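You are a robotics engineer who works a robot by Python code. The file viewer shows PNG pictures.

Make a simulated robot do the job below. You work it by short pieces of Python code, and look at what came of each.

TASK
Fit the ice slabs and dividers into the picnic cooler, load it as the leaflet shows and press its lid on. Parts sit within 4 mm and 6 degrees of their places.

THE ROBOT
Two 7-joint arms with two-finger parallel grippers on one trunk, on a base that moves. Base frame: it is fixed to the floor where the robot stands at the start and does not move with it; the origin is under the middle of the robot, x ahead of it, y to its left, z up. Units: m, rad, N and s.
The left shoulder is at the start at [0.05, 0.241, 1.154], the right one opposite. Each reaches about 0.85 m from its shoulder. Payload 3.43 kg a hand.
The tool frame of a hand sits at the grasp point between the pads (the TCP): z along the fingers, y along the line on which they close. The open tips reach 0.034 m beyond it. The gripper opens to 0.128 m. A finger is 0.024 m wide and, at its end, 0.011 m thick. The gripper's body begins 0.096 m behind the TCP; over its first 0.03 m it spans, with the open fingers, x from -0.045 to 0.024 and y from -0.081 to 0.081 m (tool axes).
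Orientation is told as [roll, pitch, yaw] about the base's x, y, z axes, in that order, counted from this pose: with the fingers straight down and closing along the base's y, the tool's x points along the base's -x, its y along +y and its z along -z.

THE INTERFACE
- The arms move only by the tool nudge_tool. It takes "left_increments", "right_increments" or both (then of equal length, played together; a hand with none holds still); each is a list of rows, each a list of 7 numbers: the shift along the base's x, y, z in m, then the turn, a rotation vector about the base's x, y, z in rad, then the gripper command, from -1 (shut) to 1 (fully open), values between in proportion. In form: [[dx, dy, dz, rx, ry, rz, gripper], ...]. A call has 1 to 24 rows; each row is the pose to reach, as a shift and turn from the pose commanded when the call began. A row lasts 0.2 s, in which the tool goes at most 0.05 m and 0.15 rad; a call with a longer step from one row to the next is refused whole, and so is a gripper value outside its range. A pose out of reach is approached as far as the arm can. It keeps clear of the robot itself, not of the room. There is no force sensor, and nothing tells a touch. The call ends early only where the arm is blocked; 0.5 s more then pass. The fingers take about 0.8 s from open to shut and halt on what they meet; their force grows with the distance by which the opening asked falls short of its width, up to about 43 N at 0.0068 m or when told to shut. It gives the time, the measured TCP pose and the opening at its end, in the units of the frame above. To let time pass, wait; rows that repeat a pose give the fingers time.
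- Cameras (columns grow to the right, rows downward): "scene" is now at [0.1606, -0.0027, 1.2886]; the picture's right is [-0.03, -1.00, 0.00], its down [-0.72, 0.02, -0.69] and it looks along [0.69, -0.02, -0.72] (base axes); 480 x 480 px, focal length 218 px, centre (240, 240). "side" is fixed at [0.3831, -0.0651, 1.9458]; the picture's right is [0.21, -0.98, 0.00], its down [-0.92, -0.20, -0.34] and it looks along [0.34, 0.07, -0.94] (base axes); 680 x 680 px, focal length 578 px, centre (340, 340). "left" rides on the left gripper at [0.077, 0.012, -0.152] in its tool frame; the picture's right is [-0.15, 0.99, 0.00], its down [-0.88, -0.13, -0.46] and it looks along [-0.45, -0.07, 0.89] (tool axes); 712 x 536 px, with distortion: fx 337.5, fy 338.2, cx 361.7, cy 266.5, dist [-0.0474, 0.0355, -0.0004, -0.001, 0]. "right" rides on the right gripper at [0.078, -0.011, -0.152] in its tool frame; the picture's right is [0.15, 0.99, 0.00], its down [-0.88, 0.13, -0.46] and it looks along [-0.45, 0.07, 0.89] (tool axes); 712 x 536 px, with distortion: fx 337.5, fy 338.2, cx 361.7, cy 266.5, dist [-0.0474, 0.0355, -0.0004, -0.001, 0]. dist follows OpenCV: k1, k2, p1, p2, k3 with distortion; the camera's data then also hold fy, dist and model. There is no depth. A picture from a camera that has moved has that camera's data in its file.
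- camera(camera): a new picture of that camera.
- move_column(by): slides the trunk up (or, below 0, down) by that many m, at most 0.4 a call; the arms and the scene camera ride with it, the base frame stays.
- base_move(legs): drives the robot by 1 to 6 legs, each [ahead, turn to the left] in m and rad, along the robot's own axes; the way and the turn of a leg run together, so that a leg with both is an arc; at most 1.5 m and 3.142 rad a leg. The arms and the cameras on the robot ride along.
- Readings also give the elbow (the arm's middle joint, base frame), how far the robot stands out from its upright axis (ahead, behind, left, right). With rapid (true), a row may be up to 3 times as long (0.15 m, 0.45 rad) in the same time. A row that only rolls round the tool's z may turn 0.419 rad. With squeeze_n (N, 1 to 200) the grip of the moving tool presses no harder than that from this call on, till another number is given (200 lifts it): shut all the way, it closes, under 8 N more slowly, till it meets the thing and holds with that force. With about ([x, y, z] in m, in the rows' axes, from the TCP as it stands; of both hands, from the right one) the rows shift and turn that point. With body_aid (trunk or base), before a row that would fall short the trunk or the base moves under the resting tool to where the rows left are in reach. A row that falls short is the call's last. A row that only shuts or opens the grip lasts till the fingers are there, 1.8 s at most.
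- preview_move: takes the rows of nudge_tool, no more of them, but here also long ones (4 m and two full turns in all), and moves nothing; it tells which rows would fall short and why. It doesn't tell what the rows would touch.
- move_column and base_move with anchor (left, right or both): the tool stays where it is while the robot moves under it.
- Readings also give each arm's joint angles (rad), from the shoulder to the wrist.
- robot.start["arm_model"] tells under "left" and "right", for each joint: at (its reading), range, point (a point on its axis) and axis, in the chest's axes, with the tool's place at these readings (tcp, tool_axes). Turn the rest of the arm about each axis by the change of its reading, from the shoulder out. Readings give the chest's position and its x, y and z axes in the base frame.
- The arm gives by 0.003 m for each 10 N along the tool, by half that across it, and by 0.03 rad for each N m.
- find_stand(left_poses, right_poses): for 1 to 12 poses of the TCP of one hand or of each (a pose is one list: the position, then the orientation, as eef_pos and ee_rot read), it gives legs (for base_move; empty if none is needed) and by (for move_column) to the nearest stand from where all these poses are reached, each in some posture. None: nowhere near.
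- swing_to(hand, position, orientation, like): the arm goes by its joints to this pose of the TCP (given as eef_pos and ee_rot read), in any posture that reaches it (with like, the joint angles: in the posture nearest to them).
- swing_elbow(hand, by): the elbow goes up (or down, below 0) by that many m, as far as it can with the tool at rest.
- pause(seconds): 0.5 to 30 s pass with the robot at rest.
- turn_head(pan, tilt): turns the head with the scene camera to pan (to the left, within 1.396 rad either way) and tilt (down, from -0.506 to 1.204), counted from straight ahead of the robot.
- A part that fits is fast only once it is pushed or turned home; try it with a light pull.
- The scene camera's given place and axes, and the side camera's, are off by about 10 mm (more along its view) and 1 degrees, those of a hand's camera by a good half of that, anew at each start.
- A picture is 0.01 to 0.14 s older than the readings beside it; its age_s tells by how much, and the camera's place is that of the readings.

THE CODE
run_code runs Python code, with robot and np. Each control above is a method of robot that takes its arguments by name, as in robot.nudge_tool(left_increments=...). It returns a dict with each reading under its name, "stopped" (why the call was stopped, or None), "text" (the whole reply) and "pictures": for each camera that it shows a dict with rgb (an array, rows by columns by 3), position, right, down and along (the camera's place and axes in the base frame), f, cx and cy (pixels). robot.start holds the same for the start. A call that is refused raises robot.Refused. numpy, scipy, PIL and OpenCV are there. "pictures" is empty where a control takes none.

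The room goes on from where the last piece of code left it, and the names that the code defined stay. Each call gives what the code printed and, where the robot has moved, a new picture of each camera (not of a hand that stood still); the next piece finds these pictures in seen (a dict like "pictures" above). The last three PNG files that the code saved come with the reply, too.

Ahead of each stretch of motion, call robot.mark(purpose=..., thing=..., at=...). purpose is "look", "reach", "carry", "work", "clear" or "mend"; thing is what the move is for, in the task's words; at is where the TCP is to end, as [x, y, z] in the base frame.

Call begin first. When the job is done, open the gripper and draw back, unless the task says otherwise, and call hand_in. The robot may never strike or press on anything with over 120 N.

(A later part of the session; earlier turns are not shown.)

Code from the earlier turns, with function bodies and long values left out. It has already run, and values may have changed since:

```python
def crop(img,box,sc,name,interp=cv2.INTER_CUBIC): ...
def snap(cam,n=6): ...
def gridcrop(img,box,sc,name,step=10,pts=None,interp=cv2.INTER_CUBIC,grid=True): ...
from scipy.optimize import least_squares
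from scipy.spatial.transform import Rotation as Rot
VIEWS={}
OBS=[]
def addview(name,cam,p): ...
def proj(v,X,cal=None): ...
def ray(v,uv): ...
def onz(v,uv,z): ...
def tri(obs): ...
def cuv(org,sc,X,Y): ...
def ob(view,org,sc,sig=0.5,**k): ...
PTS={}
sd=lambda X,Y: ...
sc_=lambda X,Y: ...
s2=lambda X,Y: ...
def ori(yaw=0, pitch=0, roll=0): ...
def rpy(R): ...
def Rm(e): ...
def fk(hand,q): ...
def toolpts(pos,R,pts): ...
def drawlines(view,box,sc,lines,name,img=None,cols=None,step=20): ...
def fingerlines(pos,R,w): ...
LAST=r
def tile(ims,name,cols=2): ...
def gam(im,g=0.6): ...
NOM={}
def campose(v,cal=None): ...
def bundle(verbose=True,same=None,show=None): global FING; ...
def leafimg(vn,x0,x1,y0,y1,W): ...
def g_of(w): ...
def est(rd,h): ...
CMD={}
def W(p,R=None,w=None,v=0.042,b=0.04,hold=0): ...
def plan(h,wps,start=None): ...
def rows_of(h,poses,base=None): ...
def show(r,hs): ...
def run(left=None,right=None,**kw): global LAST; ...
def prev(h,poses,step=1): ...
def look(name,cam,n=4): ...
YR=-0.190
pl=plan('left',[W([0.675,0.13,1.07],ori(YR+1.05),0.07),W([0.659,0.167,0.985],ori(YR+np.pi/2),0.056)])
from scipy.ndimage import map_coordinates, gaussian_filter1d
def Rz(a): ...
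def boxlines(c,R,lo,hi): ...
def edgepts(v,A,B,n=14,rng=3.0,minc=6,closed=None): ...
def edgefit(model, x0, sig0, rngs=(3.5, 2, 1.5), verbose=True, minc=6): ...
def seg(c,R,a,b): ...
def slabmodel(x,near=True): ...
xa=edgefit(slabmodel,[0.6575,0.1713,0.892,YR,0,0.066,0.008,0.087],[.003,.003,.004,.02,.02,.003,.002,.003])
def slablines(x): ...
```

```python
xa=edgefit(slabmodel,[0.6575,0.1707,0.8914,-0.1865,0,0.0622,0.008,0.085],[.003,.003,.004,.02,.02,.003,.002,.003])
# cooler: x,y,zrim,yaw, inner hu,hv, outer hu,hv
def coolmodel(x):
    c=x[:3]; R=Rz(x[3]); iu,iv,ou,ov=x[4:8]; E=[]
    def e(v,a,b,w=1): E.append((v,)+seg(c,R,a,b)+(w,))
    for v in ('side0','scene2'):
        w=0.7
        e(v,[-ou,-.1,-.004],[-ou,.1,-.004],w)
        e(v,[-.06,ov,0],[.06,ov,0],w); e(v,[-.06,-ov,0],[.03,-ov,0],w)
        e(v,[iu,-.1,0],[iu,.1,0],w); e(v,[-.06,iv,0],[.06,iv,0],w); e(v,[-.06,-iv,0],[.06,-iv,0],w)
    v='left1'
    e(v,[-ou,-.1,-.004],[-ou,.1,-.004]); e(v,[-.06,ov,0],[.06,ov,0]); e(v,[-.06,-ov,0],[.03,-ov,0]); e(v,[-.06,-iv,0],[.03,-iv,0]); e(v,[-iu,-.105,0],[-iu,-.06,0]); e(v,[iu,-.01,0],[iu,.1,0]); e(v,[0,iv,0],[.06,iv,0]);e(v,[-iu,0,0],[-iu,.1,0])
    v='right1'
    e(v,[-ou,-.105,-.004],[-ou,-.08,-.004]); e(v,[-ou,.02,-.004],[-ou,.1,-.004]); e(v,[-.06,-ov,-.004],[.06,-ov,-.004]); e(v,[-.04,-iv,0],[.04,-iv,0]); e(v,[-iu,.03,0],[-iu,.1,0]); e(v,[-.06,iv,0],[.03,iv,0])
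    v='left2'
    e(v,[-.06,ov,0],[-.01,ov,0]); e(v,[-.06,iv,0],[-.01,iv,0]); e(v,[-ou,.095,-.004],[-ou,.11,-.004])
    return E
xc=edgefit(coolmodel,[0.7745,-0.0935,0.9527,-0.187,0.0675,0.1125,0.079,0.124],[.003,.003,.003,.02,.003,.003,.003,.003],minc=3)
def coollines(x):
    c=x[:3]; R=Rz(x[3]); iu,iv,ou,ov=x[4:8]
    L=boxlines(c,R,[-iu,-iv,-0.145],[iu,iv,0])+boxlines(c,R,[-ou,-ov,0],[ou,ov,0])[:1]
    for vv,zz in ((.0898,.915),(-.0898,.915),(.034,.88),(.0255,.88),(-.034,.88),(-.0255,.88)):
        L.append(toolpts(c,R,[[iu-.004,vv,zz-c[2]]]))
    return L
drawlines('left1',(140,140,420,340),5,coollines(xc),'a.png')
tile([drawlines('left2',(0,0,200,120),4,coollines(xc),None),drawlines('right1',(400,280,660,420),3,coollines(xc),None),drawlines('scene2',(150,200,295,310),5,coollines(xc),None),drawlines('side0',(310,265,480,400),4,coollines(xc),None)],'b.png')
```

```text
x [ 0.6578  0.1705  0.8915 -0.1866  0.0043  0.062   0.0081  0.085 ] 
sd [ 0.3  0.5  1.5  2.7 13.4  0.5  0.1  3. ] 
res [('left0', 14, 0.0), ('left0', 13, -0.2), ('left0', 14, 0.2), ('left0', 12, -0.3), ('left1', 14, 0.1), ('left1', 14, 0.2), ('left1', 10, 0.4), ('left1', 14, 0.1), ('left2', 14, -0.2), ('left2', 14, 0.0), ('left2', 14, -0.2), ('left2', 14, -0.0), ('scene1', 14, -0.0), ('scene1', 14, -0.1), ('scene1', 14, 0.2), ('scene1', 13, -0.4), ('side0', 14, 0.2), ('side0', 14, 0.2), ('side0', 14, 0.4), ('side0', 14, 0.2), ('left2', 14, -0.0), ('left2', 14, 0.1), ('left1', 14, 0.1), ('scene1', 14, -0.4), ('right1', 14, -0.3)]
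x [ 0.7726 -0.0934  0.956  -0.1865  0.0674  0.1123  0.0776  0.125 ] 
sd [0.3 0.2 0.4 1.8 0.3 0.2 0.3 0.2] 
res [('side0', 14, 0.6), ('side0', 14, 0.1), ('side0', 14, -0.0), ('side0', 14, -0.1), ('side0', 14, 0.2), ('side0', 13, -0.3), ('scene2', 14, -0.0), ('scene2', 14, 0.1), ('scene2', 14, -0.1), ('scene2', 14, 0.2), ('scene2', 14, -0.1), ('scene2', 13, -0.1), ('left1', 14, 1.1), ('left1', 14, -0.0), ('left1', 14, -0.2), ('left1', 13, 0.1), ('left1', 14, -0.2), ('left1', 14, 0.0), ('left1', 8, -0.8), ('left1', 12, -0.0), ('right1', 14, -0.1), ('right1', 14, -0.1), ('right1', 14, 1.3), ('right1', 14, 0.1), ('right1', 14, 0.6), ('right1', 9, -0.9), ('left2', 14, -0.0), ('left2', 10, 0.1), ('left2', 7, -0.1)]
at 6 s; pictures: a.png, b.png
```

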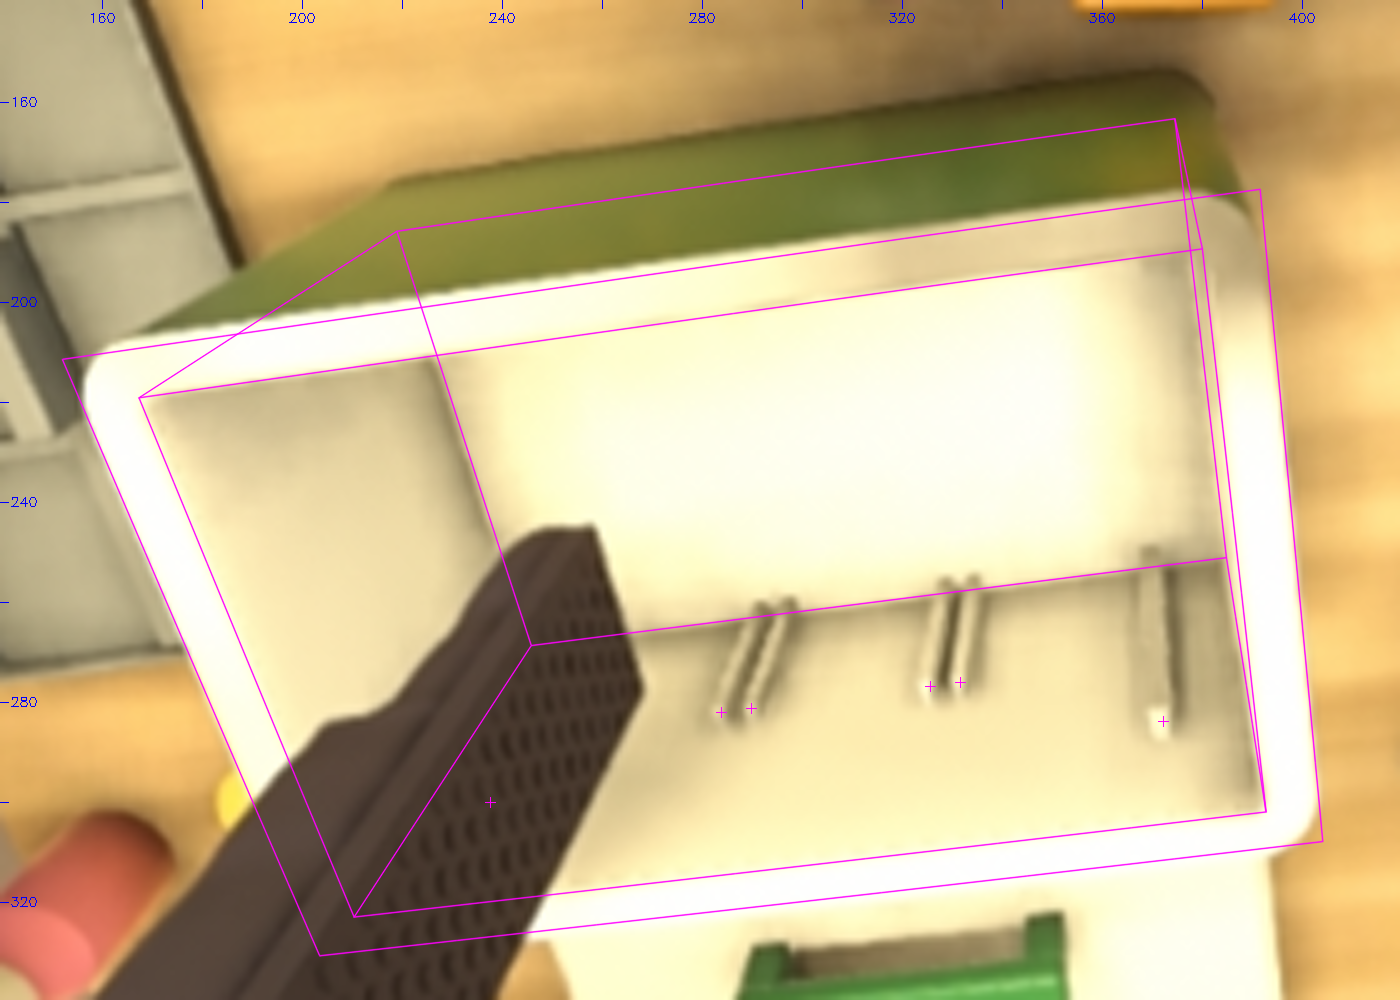

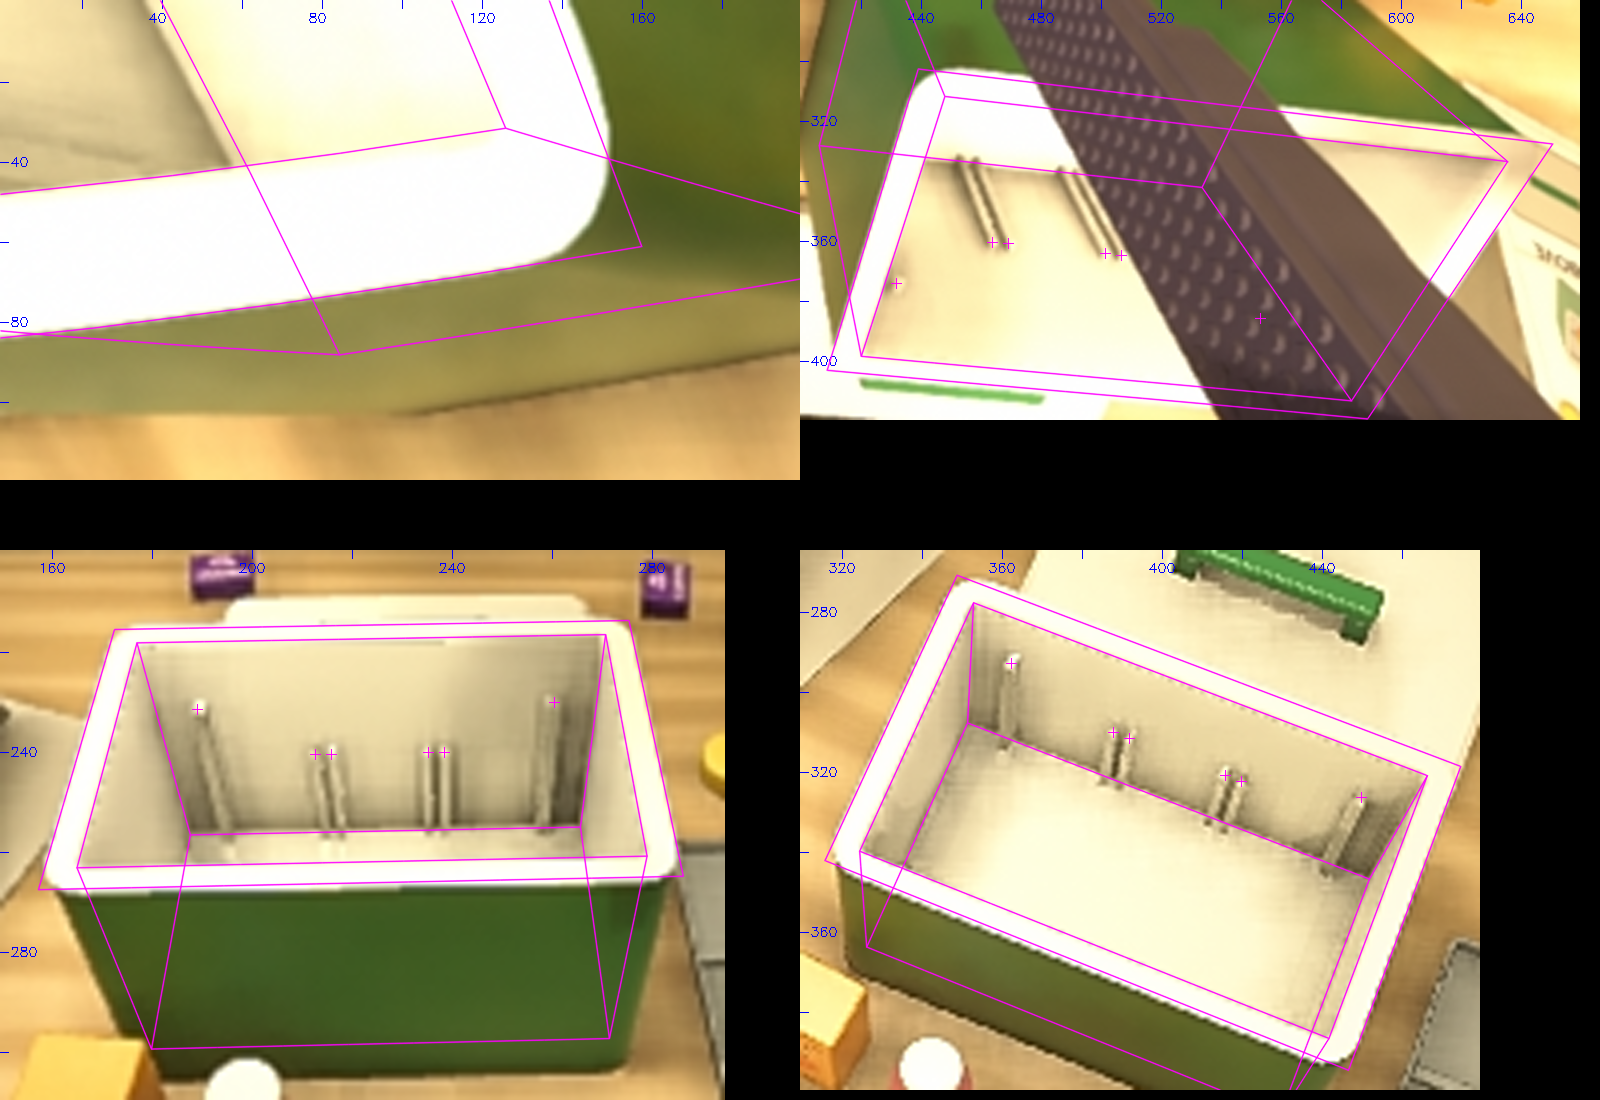

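```python
def coolmodel2(x):
    c=x[:3]; R=Rz(x[3]); iu,iv,wall,band,fl,inset=x[4:10]; ou,ov=iu+wall,iv+wall; E=[]; zb=0.8005-c[2]; zf=fl-c[2]
    def e(v,a,b,w=1): E.append((v,)+seg(c,R,a,b)+(w,))
    for v in ('side0','scene2'):
        w=0.7
        e(v,[-ou,-.1,-band],[-ou,.1,-band],w)
        e(v,[-.06,ov,0],[.06,ov,0],w); e(v,[-.06,-ov,0],[.03,-ov,0],w)
        e(v,[iu,-.1,0],[iu,.1,0],w); e(v,[-.06,iv,0],[.06,iv,0],w); e(v,[-.06,-iv,0],[.06,-iv,0],w)
        e(v,[-ou+inset,-.1,zb],[-ou+inset,.03,zb],w)
        e(v,[iu,.04,zf],[iu,.08,zf],w); e(v,[iu,-.08,zf],[iu,-.04,zf],w)
    v='left1'
    e(v,[-ou,-.1,-band],[-ou,.1,-band]); e(v,[-.06,ov,0],[.06,ov,0]); e(v,[-.06,-ov,0],[.03,-ov,0]); e(v,[-.06,-iv,0],[.03,-iv,0]); e(v,[-iu,-.105,0],[-iu,-.06,0]); e(v,[iu,-.01,0],[iu,.1,0]); e(v,[0,iv,0],[.06,iv,0]);e(v,[-iu,0,0],[-iu,.1,0])
    e(v,[-ou+inset,-.1,zb],[-ou+inset,.1,zb]); e(v,[iu,.04,zf],[iu,.08,zf]); e(v,[iu,-.07,zf],[iu,-.04,zf]); e(v,[-.01,-iv,zf],[.04,-iv,zf])
    v='right1'
    e(v,[-ou,-.105,-band],[-ou,-.08,-band]); e(v,[-ou,.02,-band],[-ou,.1,-band]); e(v,[-.06,-ov,-band],[.06,-ov,-band]); e(v,[-.04,-iv,0],[.04,-iv,0]); e(v,[-iu,.03,0],[-iu,.1,0]); e(v,[-.06,iv,0],[.03,iv,0])
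    e(v,[-ou+inset,-.105,zb],[-ou+inset,-.05,zb]);e(v,[-ou+inset,.03,zb],[-ou+inset,.09,zb]); e(v,[-.06,-ov+inset,zb],[.06,-ov+inset,zb])
    v='left2'
    e(v,[-.06,ov,0],[-.01,ov,0]); e(v,[-.06,iv,0],[-.01,iv,0]); e(v,[-ou,.095,-band],[-ou,.11,-band]); e(v,[-.06,ov-inset,zb],[.0,ov-inset,zb])
    e('left0',[-ou+inset,-.06,zb],[-ou+inset,.02,zb]); e('right0',[-ou+inset,-.1,zb],[-ou+inset,.02,zb])
    return E
xc=edgefit(coolmodel2,[0.7735,-0.0935,0.954,-0.1865,0.0675,0.1125,0.012,0.006,0.811,0.001],[.003,.003,.003,.02,.003,.003,.003,.003,.003,.002],minc=3)
def tcp_from_view(vn):
    v=VIEWS[vn]; h=v['cam']; d=v.get('d',np.zeros(6)); R=v['R0']@NOM[h][1].T; p=v['position']-R@NOM[h][0]
    return p,rpy(R),p+d[:3]
print(tcp_from_view('left2')); e_=est(LAST,'left'); print(e_[0],rpy(e_[1]),e_[2],rpy(e_[3]),CMD['left']['p'],rpy(CMD['left']['R']))
```

```text
x [ 0.7726 -0.0935  0.9558 -0.1873  0.0674  0.1123  0.0127 -0.0006  0.8121 -0.0003] 
sd [0.2 0.1 0.4 1.6 0.2 0.1 0.2 0.7 0.9 0.3] 
res [('side0', 14, 0.0), ('side0', 14, 0.1), ('side0', 14, 0.0), ('side0', 14, -0.1), ('side0', 14, 0.2), ('side0', 13, -0.2), ('side0', 14, 0.2), ('side0', 14, 0.1), ('side0', 14, 0.1), ('scene2', 14, 0.3), ('scene2', 14, 0.1), ('scene2', 14, -0.1), ('scene2', 14, 0.2), ('scene2', 14, -0.0), ('scene2', 12, -0.0), ('scene2', 14, 0.2), ('scene2', 14, -0.1), ('scene2', 14, -0.0), ('left1', 14, -0.4), ('left1', 14, 0.1), ('left1', 14, -0.2), ('left1', 13, 0.1), ('left1', 14, -0.3), ('left1', 14, -0.0), ('left1', 9, -0.8), ('left1', 11, 0.0), ('left1', 14, 0.2), ('left1', 14, -0.1), ('left1', 14, 0.0), ('left1', 13, -0.0), ('right1', 12, 0.1), ('right1', 14, 0.1), ('right1', 14, 0.0), ('right1', 14, 0.2), ('right1', 14, 0.5), ('right1', 9, -0.8), ('right1', 14, -0.0), ('right1', 14, 0.3), ('right1',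 14, 0.0), ('left2', 14, 0.0), ('left2', 10, 0.2), ('left2', 6, -0.5), ('left2', 14, -0.3), ('left0', 14, 0.1), ('right0', 14, 0.2)]
(array([0.6579, 0.1675, 0.9852]), array([-0.003 ,  0.005 ,  1.3853]), array([0.6585, 0.1674, 0.9847]))
[0.6598 0.1687 0.9845] [-0.002  0.002  1.385] [0.6585 0.1691 0.9842] [-0.0028  0.0034  1.3831] [0.659 0.167 0.985] [0.     0.     1.3808]
at 6 s; pictures: none, as the robot has not moved
```

```python
CC=np.array([0.7726,-0.0935,0.0]); YC=-0.187
def cw(u,v,z): return CC+Rz(YC)@np.array([u,v,0])+np.array([0,0,z])
def wc(p): return Rz(YC).T@(np.asarray(p)-CC)
def grip(h,w=0.0,n=1,**kw):
    q=dict(CMD[h],w=w); return run(**{h:[q]*n},**kw)
robot.mark(purpose="reach",thing="first ice slab",at=[0.6576,0.1662,0.929])
run(left=plan('left',[W([0.6576,0.1662,0.929],v=0.025)]))
grip('left',0.0,squeeze_n=25)
look('left3','left')
gridcrop(VIEWS['left3']['rgb'],(200,120,540,400),4,'a.png')
```

```text
["left joints allow a turn about the tool's z of: [2.443, -3.491]"]
left t 6.7 pos [0.6589, 0.1661, 0.9279] err mm [ 1.3 -0.1 -1.1] rot err [-0.001 -0.002  0.003] w 0.056 q [1.866, 1.161, -1.864, 2.304, -1.497, 1.475, -0.454] elbow [0.5567, 0.4483, 1.191] chest z 1.1547
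["left joints allow a turn about the tool's z of: [2.443, -3.491]"]
left t 8.1 pos [0.6581, 0.1663, 0.9291] err mm [0.5 0.1 0.1] rot err [-0.002 -0.002  0.003] w 0.0316 q [1.868, 1.161, -1.861, 2.304, -1.496, 1.477, -0.456] elbow [0.5567, 0.4483, 1.191] chest z 1.1547
at 8 s; pictures: scene, left, side, a.png
```

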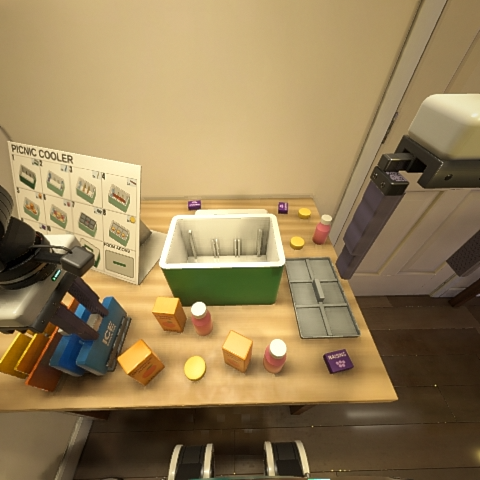

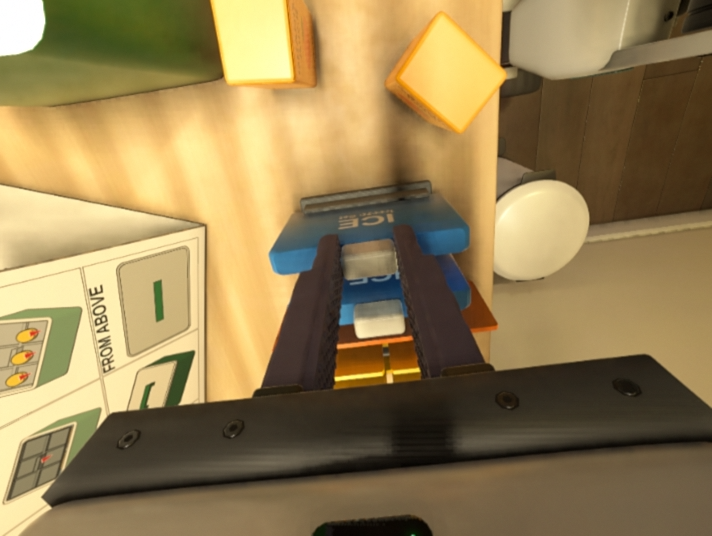

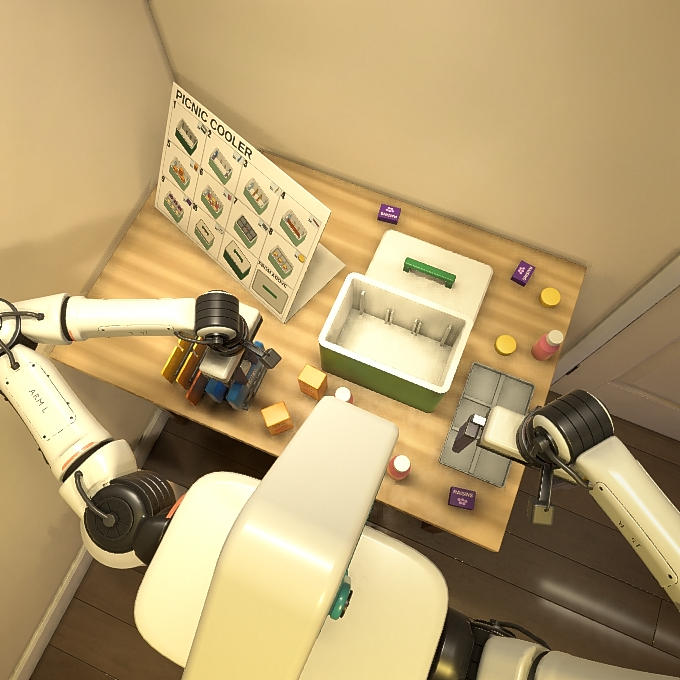

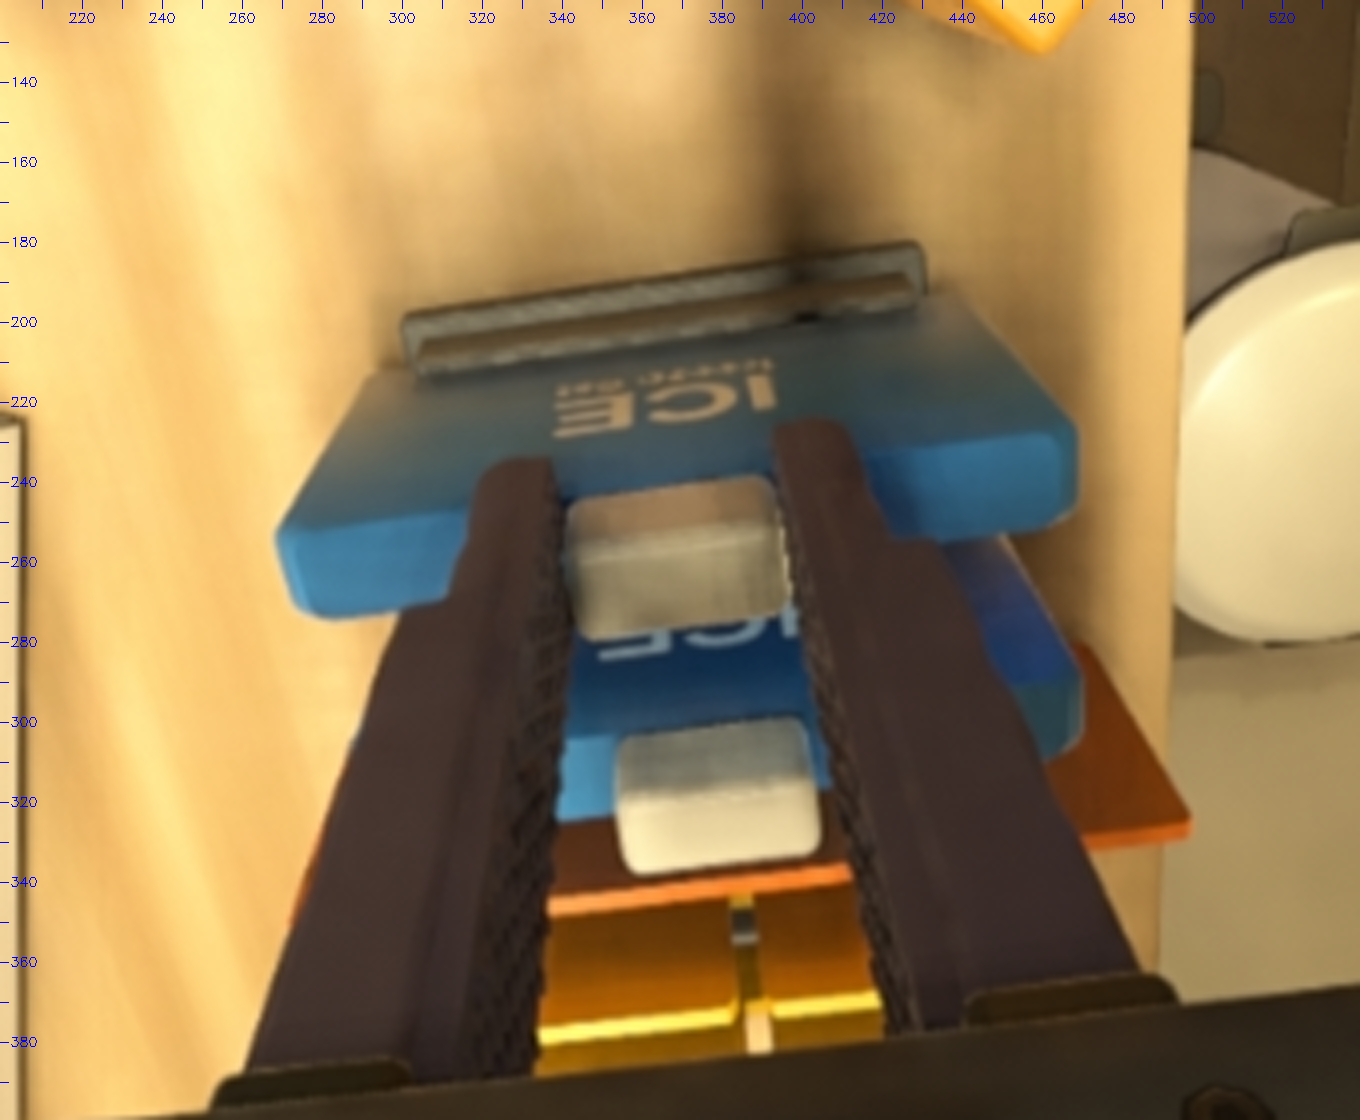

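```python
p0=CMD['left']['p']; tgt=cw(0,0.1015-0.0042,1.09)
robot.mark(purpose="carry",thing="first ice slab",at=list(cw(0,0.098,0.935)))
pl=plan('left',[W(p0+[0,0,0.04],v=0.025,b=0.01),W(p0+[0.01,-0.01,0.175],b=0.07),W(tgt+[0,0,0.012],ori(YC+np.pi/2-0.003),b=0.01),W(tgt,v=0.02)])
run(left=pl)
look('left4','left'); look('scene4','scene'); look('side4','side')
gridcrop(VIEWS['left4']['rgb'],(200,20,560,360),4,'a.png')
```

```text
["left joints allow a turn about the tool's z of: [2.443, -4.014]"]
left t 10.8 pos [0.7918, 0.0013, 1.0896] err mm [ 1.1 -0.8 -0.4] rot err [-0.001 -0.002  0.003] w 0.0316 q [2.023, 0.431, -1.702, 1.396, -1.176, 1.7, -0.613] elbow [0.6563, 0.2662, 1.2799] chest z 1.1539
at 11 s; pictures: scene, left, side, a.png
```

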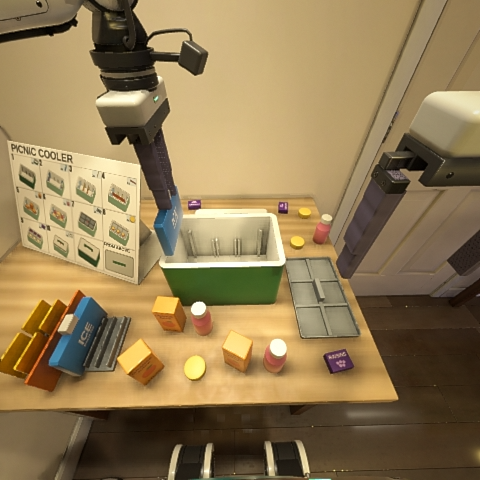

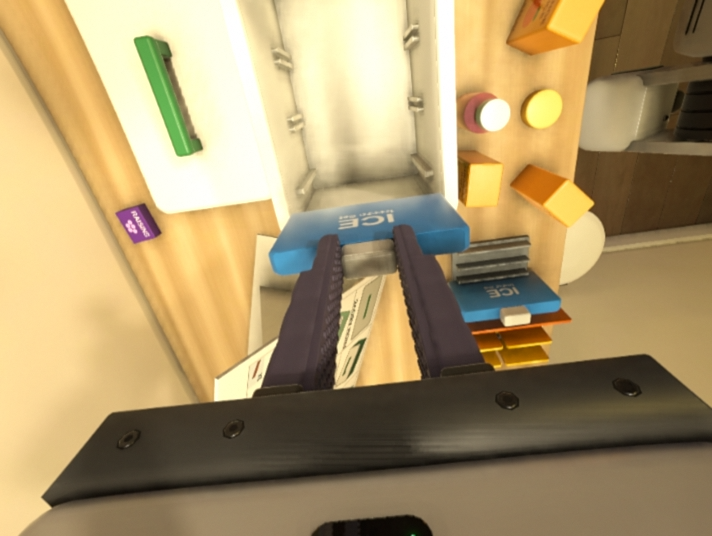

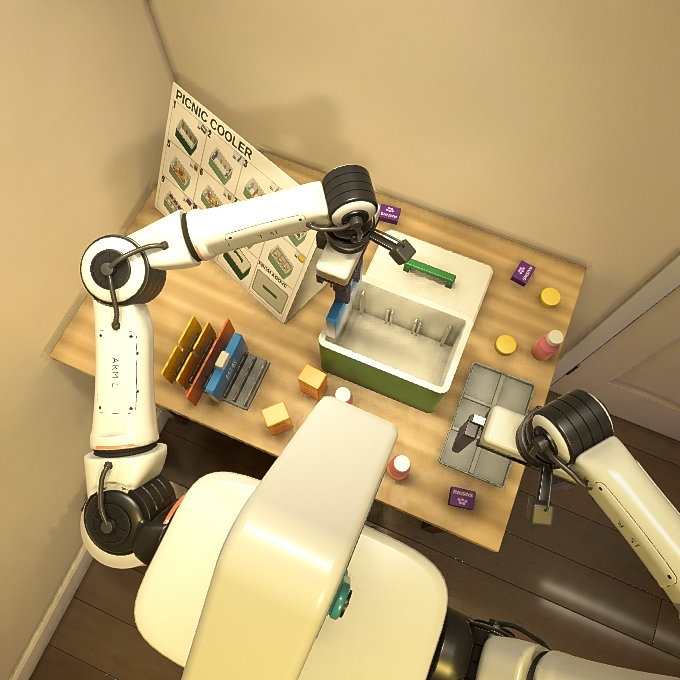

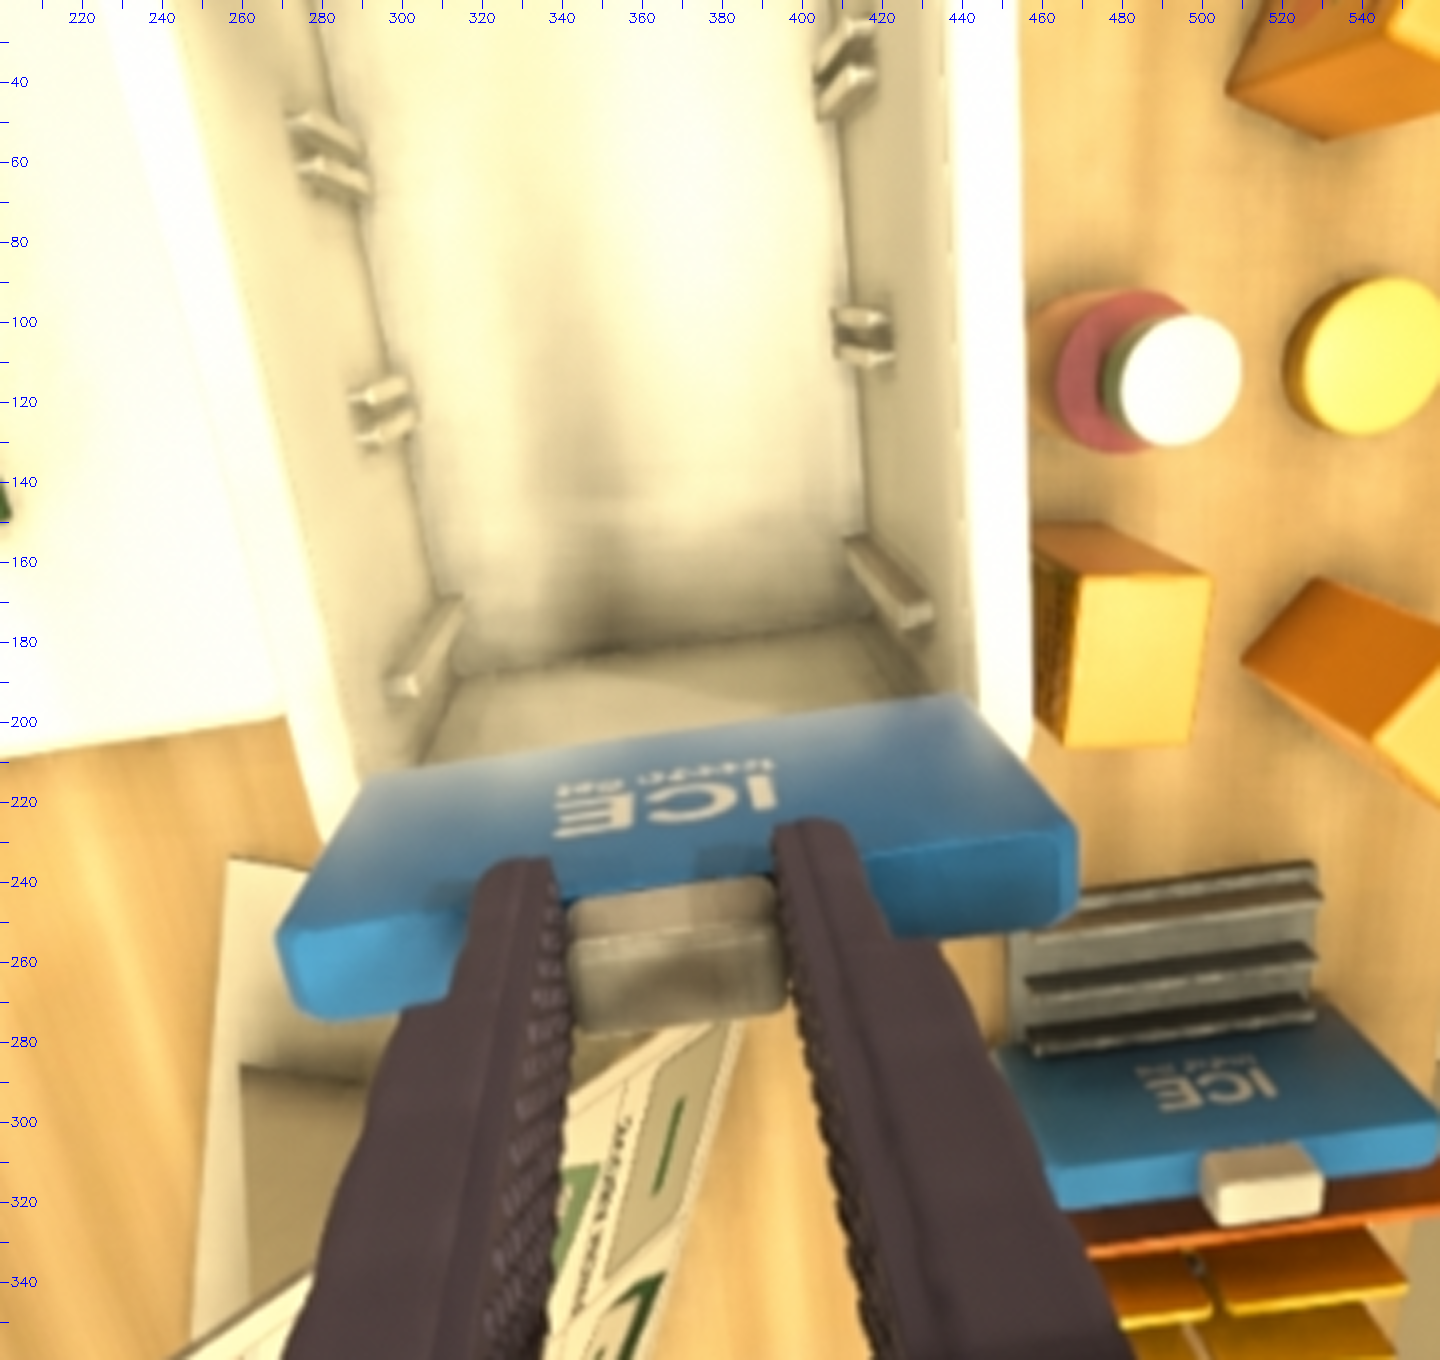

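```python
ob('left4',(200,20),4,b1=(1181,380),ch1=(1377,355),c2b=(1212,577),c2c=(1080,575),c2d=(1063,750),c2a=(1190,746),ribL=(403,686),ribFL=(913,617),c1b=(1373,712),capB=(1268,1201))
ob('left3',(200,120),4,capB=(722,828),leafBR=(25,418),c1d=(1043,55),Lnear=(1191,828))
ob('left3',(0,0),1,sig=0.7,c1b=(441,10.5),c1a=(506,76),c1c=(392.5,79),c2d=(226,83),c2a=(294,82))
OBS[:]=[o for o in OBS if not (o[0]=='left4' and o[1]=='c1b')]
gridcrop(VIEWS['left4']['rgb'],(100,0,360,260),5,'a.png')
gridcrop(VIEWS['left4']['rgb'],(390,0,630,380),4,'b.png')
gridcrop(VIEWS['scene4']['rgb'],(140,150,260,290),8,'c.png')
```

```text
at 11 s; pictures: a.png, b.png, c.png
```

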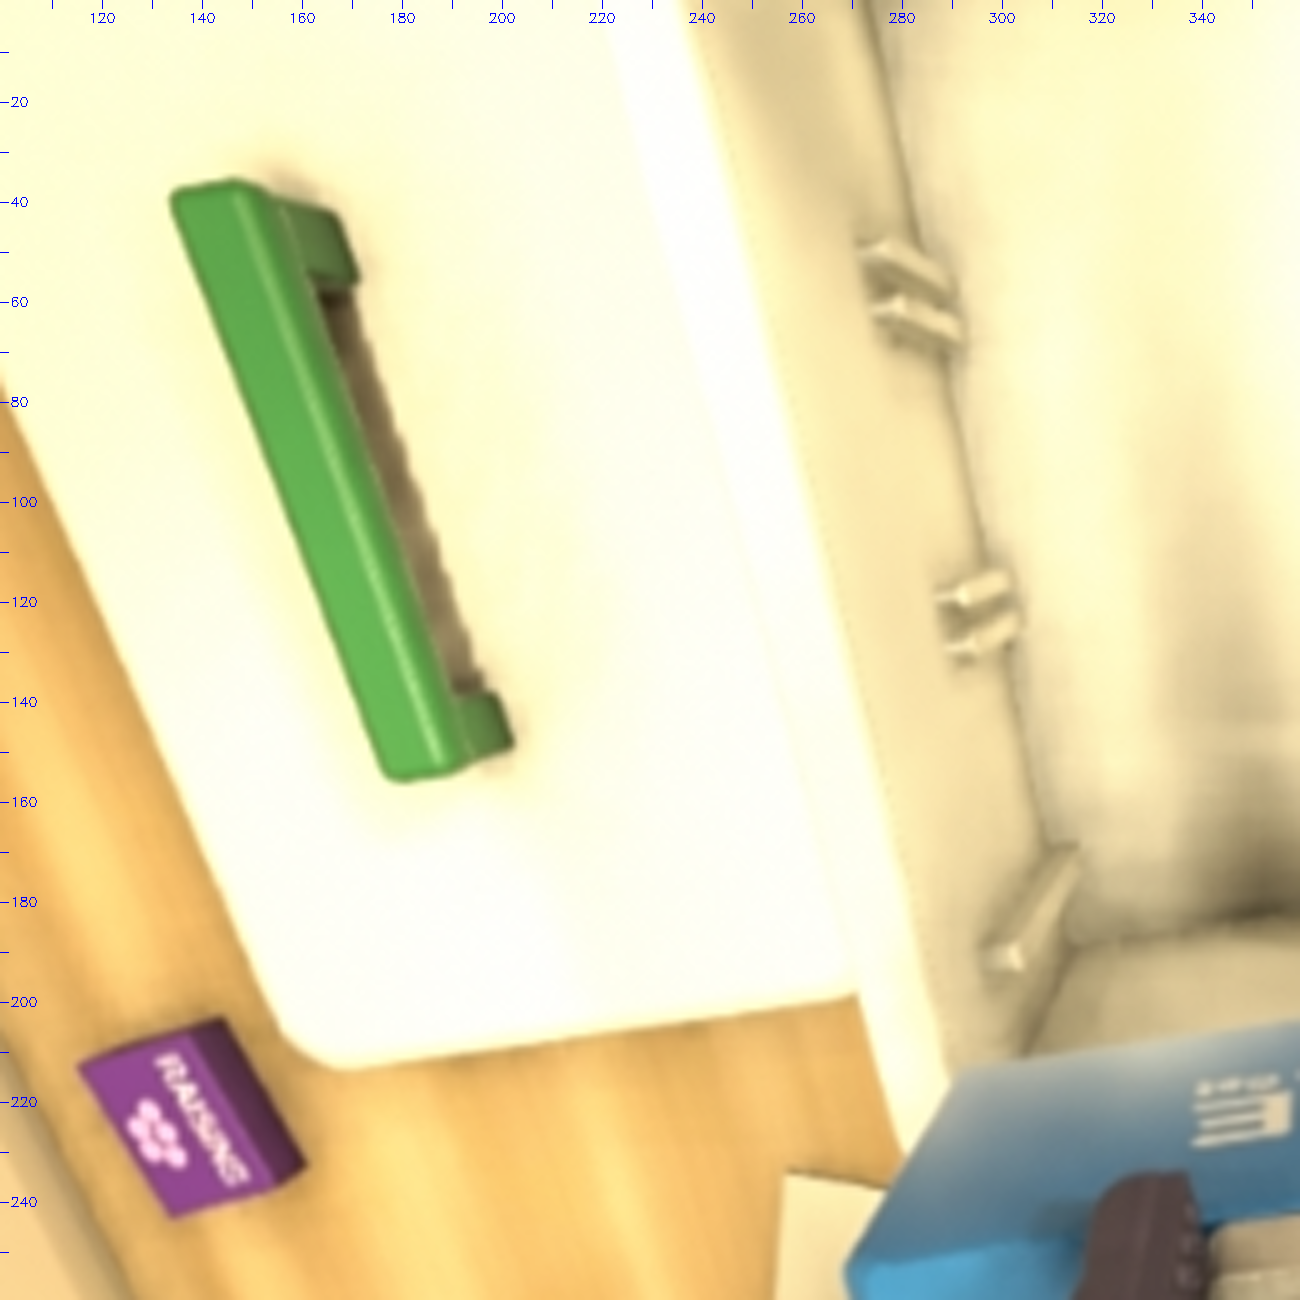

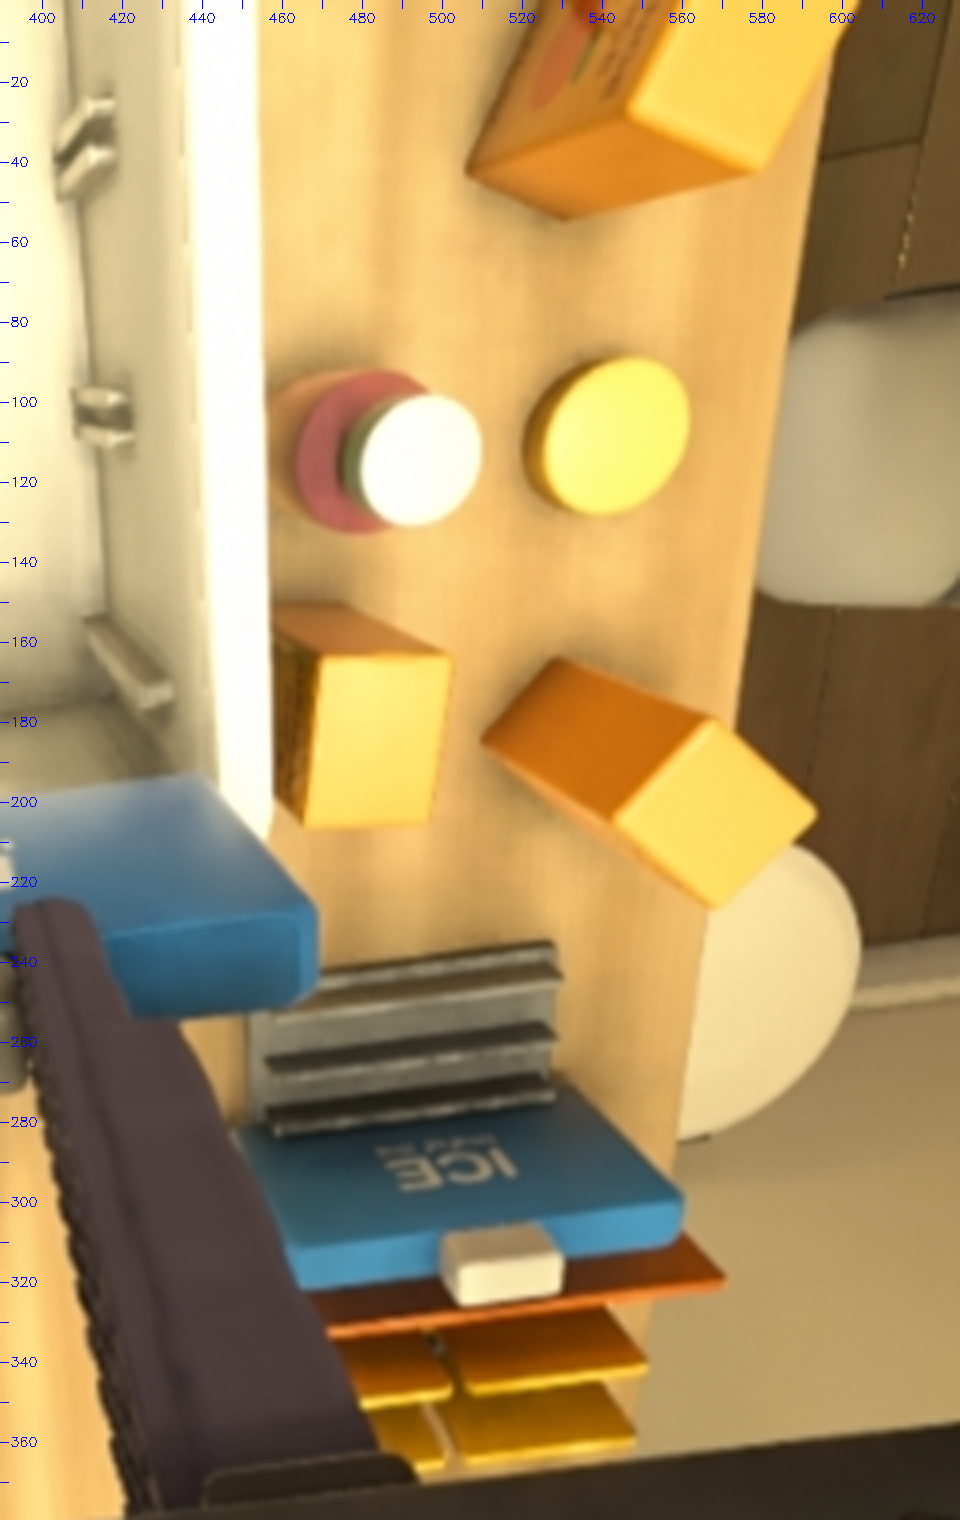

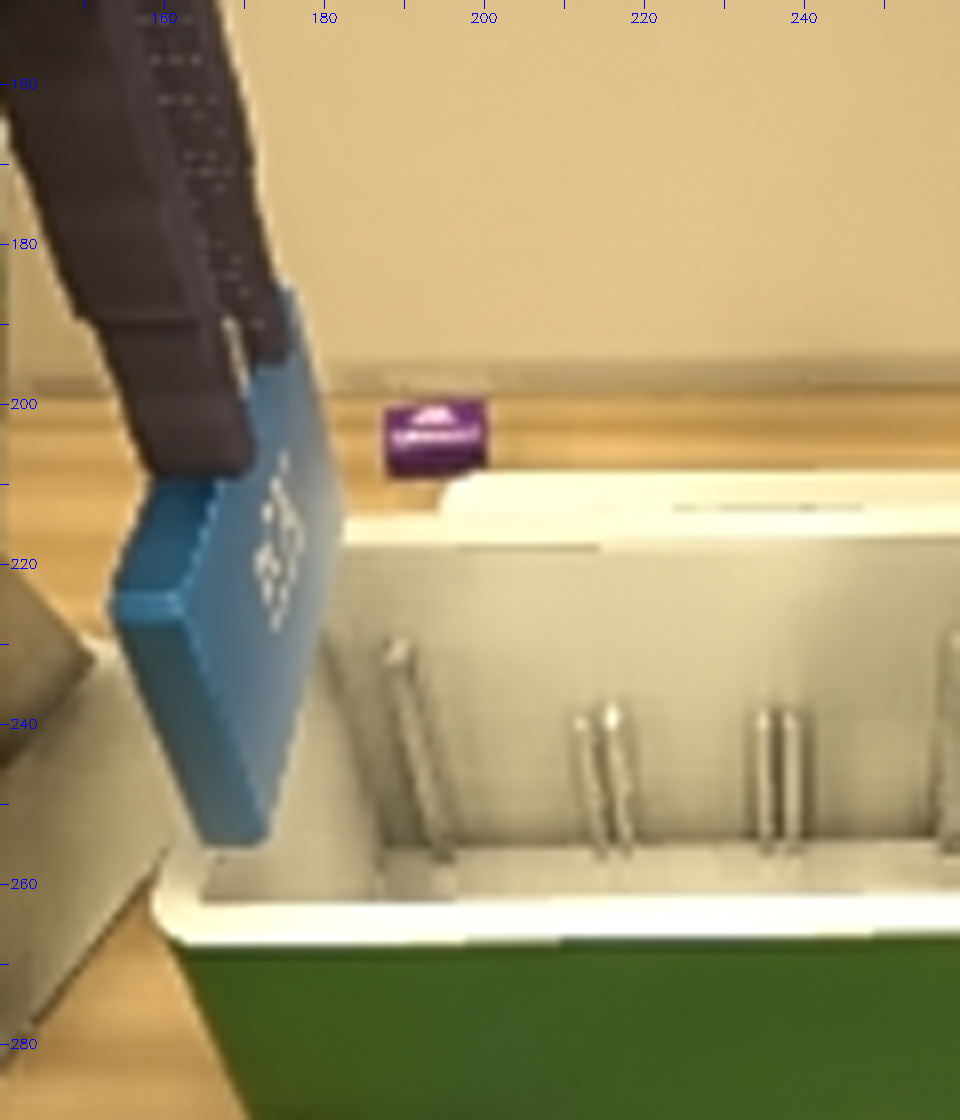

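```python
ob('left4',(390,0),4,c1b=(710,718),c1c=(612,822),c1d=(713,911),c1a=(819,814),c3d=(626,114),c3a=(762,175),Lnear=(727,1279),s1near=(648,1367),s2near=(636,1440),s1slot=(459,1393),s2slot=(455,1463))
ob('left4',(100,0),5,r2b=(76,1066),r2a=(171,1220),flBL=(1070,945))
ob('left4',(100,0),5,sig=0.8,rb1=(956,651),rb2=(957,596),rb3=(887,308),rb4=(875,251))
bundle(show=['capB','rb','rib','in','tab','fl','s1','s2','L'])
def coolmodel3(x):
    E=coolmodel2(x); c=x[:3]; R=Rz(x[3]); iu,iv,wall,band,fl,inset=x[4:10]; ou,ov=iu+wall,iv+wall; zf=fl-c[2]
    def e(v,a,b,w=1): E.append((v,)+seg(c,R,a,b)+(w,))
    v='left4'
    e(v,[-ou,-.02,0],[-ou,.1,0]); e(v,[-iu,-.02,0],[-iu,.1,0]); e(v,[iu,-.02,0],[iu,.1,0]); e(v,[ou,.095,0],[ou,.11,0])
    return E
xc=edgefit(coolmodel3,xc,[.003,.003,.003,.02,.003,.003,.003,.003,.003,.002],minc=3,verbose=False); print(xc)
xa=edgefit(slabmodel,xa,[.003,.003,.004,.02,.02,.003,.002,.003],verbose=False); print(xa)
def slabheld(x):
    c=np.array(x[:3]); R=Rz(x[3])@Rot.from_rotvec([x[4],0,0]).as_matrix(); hw,ht,Hh=x[5:8]; E=[]
    def e(v,a,b,w=1): E.append((v,)+seg(c,R,a,b)+(w,))
    v='left4'
    for s in (-1,1):
        e(v,[s*.035,-ht,0],[s*.055,-ht,0]); e(v,[s*.038,ht,0],[s*.055,ht,0]); e(v,[s*hw,-ht,-.012],[s*hw,-ht,-.06])
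    e(v,[-.05,-ht,-Hh],[.05,-ht,-Hh])
    v='scene4'
    e(v,[-hw,ht,-.012],[-hw,ht,-.07],.7); e(v,[-hw,-ht,-.012],[-hw,-ht,-.07],.7); e(v,[-.05,-ht,-Hh],[.05,-ht,-Hh],.7); e(v,[hw,-ht,-.012],[hw,-ht,-.07],.7); e(v,[-hw,-.005,-Hh],[-hw,.005,-Hh],.5)
    return E
g0=cw(0,0.1015,1.09-0.0375)
xh=edgefit(slabheld,[*g0,YC,0,0.062,0.008,0.085],[.002,.002,.0015,.02,.02,.0003,.0002,.003])
CC=np.array([xc[0],xc[1],0]); YC=xc[3]
print('slab top in cooler frame',wc(xh[:3]),'bottom',wc(toolpts(xh[:3],Rz(xh[3])@Rot.from_rotvec([xh[4],0,0]).as_matrix(),[0,0,-xh[7]])),'yaw diff',xh[3]-YC)
print('ribs',{k:wc(PTS[k]) for k in ('ribL','ribR','rb1','rb2','rb3','rb4')},wc(onz('left4',cuv((200,20),4,913,617),PTS['ribL'][2])))
print('tcp',wc(tcp_from_view('left4')[2]),wc(CMD['left']['p']))
drawlines('left4',(220,0,500,290),4,coollines(xc)+slablines(xh),'a.png')
```

```text
cost 338.0658756946271 490 fing [11.5587 33.8407  0.323   0.116 ]
side [ 7.4 -0.   7.1 -5.8  0.5  0. ] +- [2.6 2.7 1.5 2.4 2.3 1.2]
scene [ 3.1 -5.6 -4.1  0.3 -2.5  0.8] +- [1.  1.3 1.1 2.1 1.7 1.4]
left [-4.  -3.1 -2.6  4.2  5.  -2.8] +- [0.3 0.5 1.  1.2 1.1 1. ]
right [-0.9 -5.7  5.9 -0.6  2.1 10.6] +- [0.4 0.5 1.  1.7 1.6 1.1]
scene0 [-0.  -0.   0.2  0.1 -0.3  0.2]
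left0 [-0.2 -0.2  0.6 -0.9  0.4 -0.5]
right0 [-0.1  0.2 -0.1  0.3  0.2  0.1]
left1 [-0.8  0.  -0.1  1.  -0.4  1. ]
scene1 [ 0.  -0.  -0.2 -0.1  0.3 -0.2]
right1 [ 0.4 -0.1 -0.1 -0.1 -0.3 -0.4]
left2 [ 0.9 -0.3 -0.6 -0.  -0.3 -0. ]
left4 [ 0.1  0.1 -0.1 -0.   0.3 -0.6]
left3 [-0.5  0.3  0.4  0.  -0.2  0.1]
[[0.2, 0.2], [0.3, -0.2], [-0.1, -0.3], [-0.0, 0.5], [-0.1, 0.4], [-0.2, -0.3], [0.3, -0.1], [-0.1, -0.0]]
Lfar [0.7597 0.2343 0.875 ] [0.9 0.8 1.8] []
Lnear [0.5871 0.2671 0.8756] [0.5 0.7 1.3] [('side0', [-0.2, 1.0])]
Lnearb [0.5873 0.2666 0.8095] [0.9 1.1 2.3] []
c1b [0.5884 0.0647 0.8917] [0.4 0.3 1.1] [('left2', [-1.0, 0.6])]
c1c [0.6161 0.0844 0.8917] [0.4 0.4 1.2] [('left3', [2.6, -0.4])]
c2b [0.6508 0.0269 0.8916] [0.4 0.4 1.2] [('right1', [1.3, 0.5])]
c2d [0.6967 0.0593 0.892 ] [0.4 0.4 1.2] [('left3', [0.0, 1.5])]
c3d [ 0.5978 -0.0755  0.8918] [0.4 0.4 1.2] [('side0', [-0.1, -1.0])]
capB [0.6659 0.2141 0.9076] [0.4 0.6 1.3] [('left2', [0.1, 1.3])]
flBL [0.8592 0.0031 0.8141] [1.  0.6 2.6] []
flBR [ 0.8213 -0.2165  0.8081] [2.8 1.4 5.3] []
inBL [0.8616 0.0043 0.9524] [1.1 0.6 1.7] []
inBR [ 0.8208 -0.2157  0.9523] [1.3 0.9 1.7] []
inFL [0.73   0.0291 0.9525] [1.1 0.8 1.7] []
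inFR [ 0.687  -0.1919  0.9524] [0.7 0.8 1.6] []
leafBR [0.7992 0.1377 0.7982] [1.2 0.6 2.4] [('left1', [-1.6, -0.2])]
r1a [ 0.5063 -0.2567  0.8166] [0.6 0.6 1.3] [('side0', [-0.2, -1.1]), ('left0', [-1.1, 0.1]), ('left1', [1.1, -0.9])]
r1d [ 0.5402 -0.2568  0.8166] [0.6 0.6 1.3] [('side0', [-0.3, -1.0])]
rb1 [ 0.8425 -0.0728  0.8795] [0.7 0.6 1.4] [('left4', [1.0, -1.6])]
rb2 [ 0.841  -0.0813  0.8798] [0.7 0.6 1.4] [('scene1', [-0.2, 1.0]), ('left4', [-1.3, 0.2])]
rb3 [ 0.8318 -0.131   0.8798] [0.7 0.6 1.4] []
rb4 [ 0.83   -0.1395  0.8798] [0.7 0.6 1.4] []
ribL [ 0.851  -0.0179  0.9155] [0.7 0.5 1.6] [('side0', [-0.3, 1.3])]
ribR [ 0.818  -0.1942  0.9155] [1.3 0.7 1.6] [('side0', [0.5, -1.1])]
s1far [0.7439 0.2711 0.8758] [0.7 0.9 1.7] []
s1near [0.6154 0.2941 0.8776] [0.6 0.8 1.4] []
s1slot [0.6799 0.283  0.8769] [0.5 0.8 1.5] []
s2far [0.7504 0.3041 0.8756] [0.7 1.  1.7] []
s2near [0.6216 0.3274 0.8762] [0.7 1.1 1.6] []
s2slot [0.6858 0.3152 0.8771] [0.5 1.2 1.8] []
tabFL [0.6223 0.593  0.8001] [1.5 1.7 1.5] [('side0', [-0.0, 1.3])]
tabFR [ 0.4438 -0.3605  0.8001] [0.7 0.8 1.5] [('side0', [-0.9, 1.4])]
[ 0.7731 -0.0937  0.9554 -0.1871  0.0675  0.1123  0.0127 -0.0008  0.8116 -0.0004]
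[ 0.6582  0.1705  0.8911 -0.1869  0.0066  0.0621  0.0081  0.085 ]
x [ 0.7918  0.0061  1.0519 -0.1912  0.0066  0.0619  0.0079  0.0829] 
sd [0.3 0.4 0.9 3.1 7.6 0.2 0.1 1.9] 
res [('left4', 13, -0.4), ('left4', 13, 0.4), ('left4', 14, 0.0), ('left4', 14, -0.4), ('left4', 12, 0.1), ('left4', 14, -0.1), ('left4', 14, -0.0), ('scene4', 14, -0.0), ('scene4', 14, 0.4), ('scene4', 12, 0.4), ('scene4', 14, -0.1), ('scene4', 14, -0.5)]
slab top in cooler frame [-0.0001  0.1016  1.0519] bottom [-0.0001  0.1021  0.969 ] yaw diff -0.004084261259330646
ribs {'ribL': array([0.0625, 0.089 , 0.9155]), 'ribR': array([ 0.0629, -0.0904,  0.9155]), 'rb1': array([0.0644, 0.0335, 0.8795]), 'rb2': array([0.0644, 0.0248, 0.8798]), 'rb3': array([ 0.0646, -0.0257,  0.8798]), 'rb4': array([ 0.0645, -0.0344,  0.8798])} [-0.062   0.0902  0.9155]
tcp [0.     0.0972 1.0894] [-0.0005  0.0974  1.09  ]
at 11 s; pictures: a.png
```

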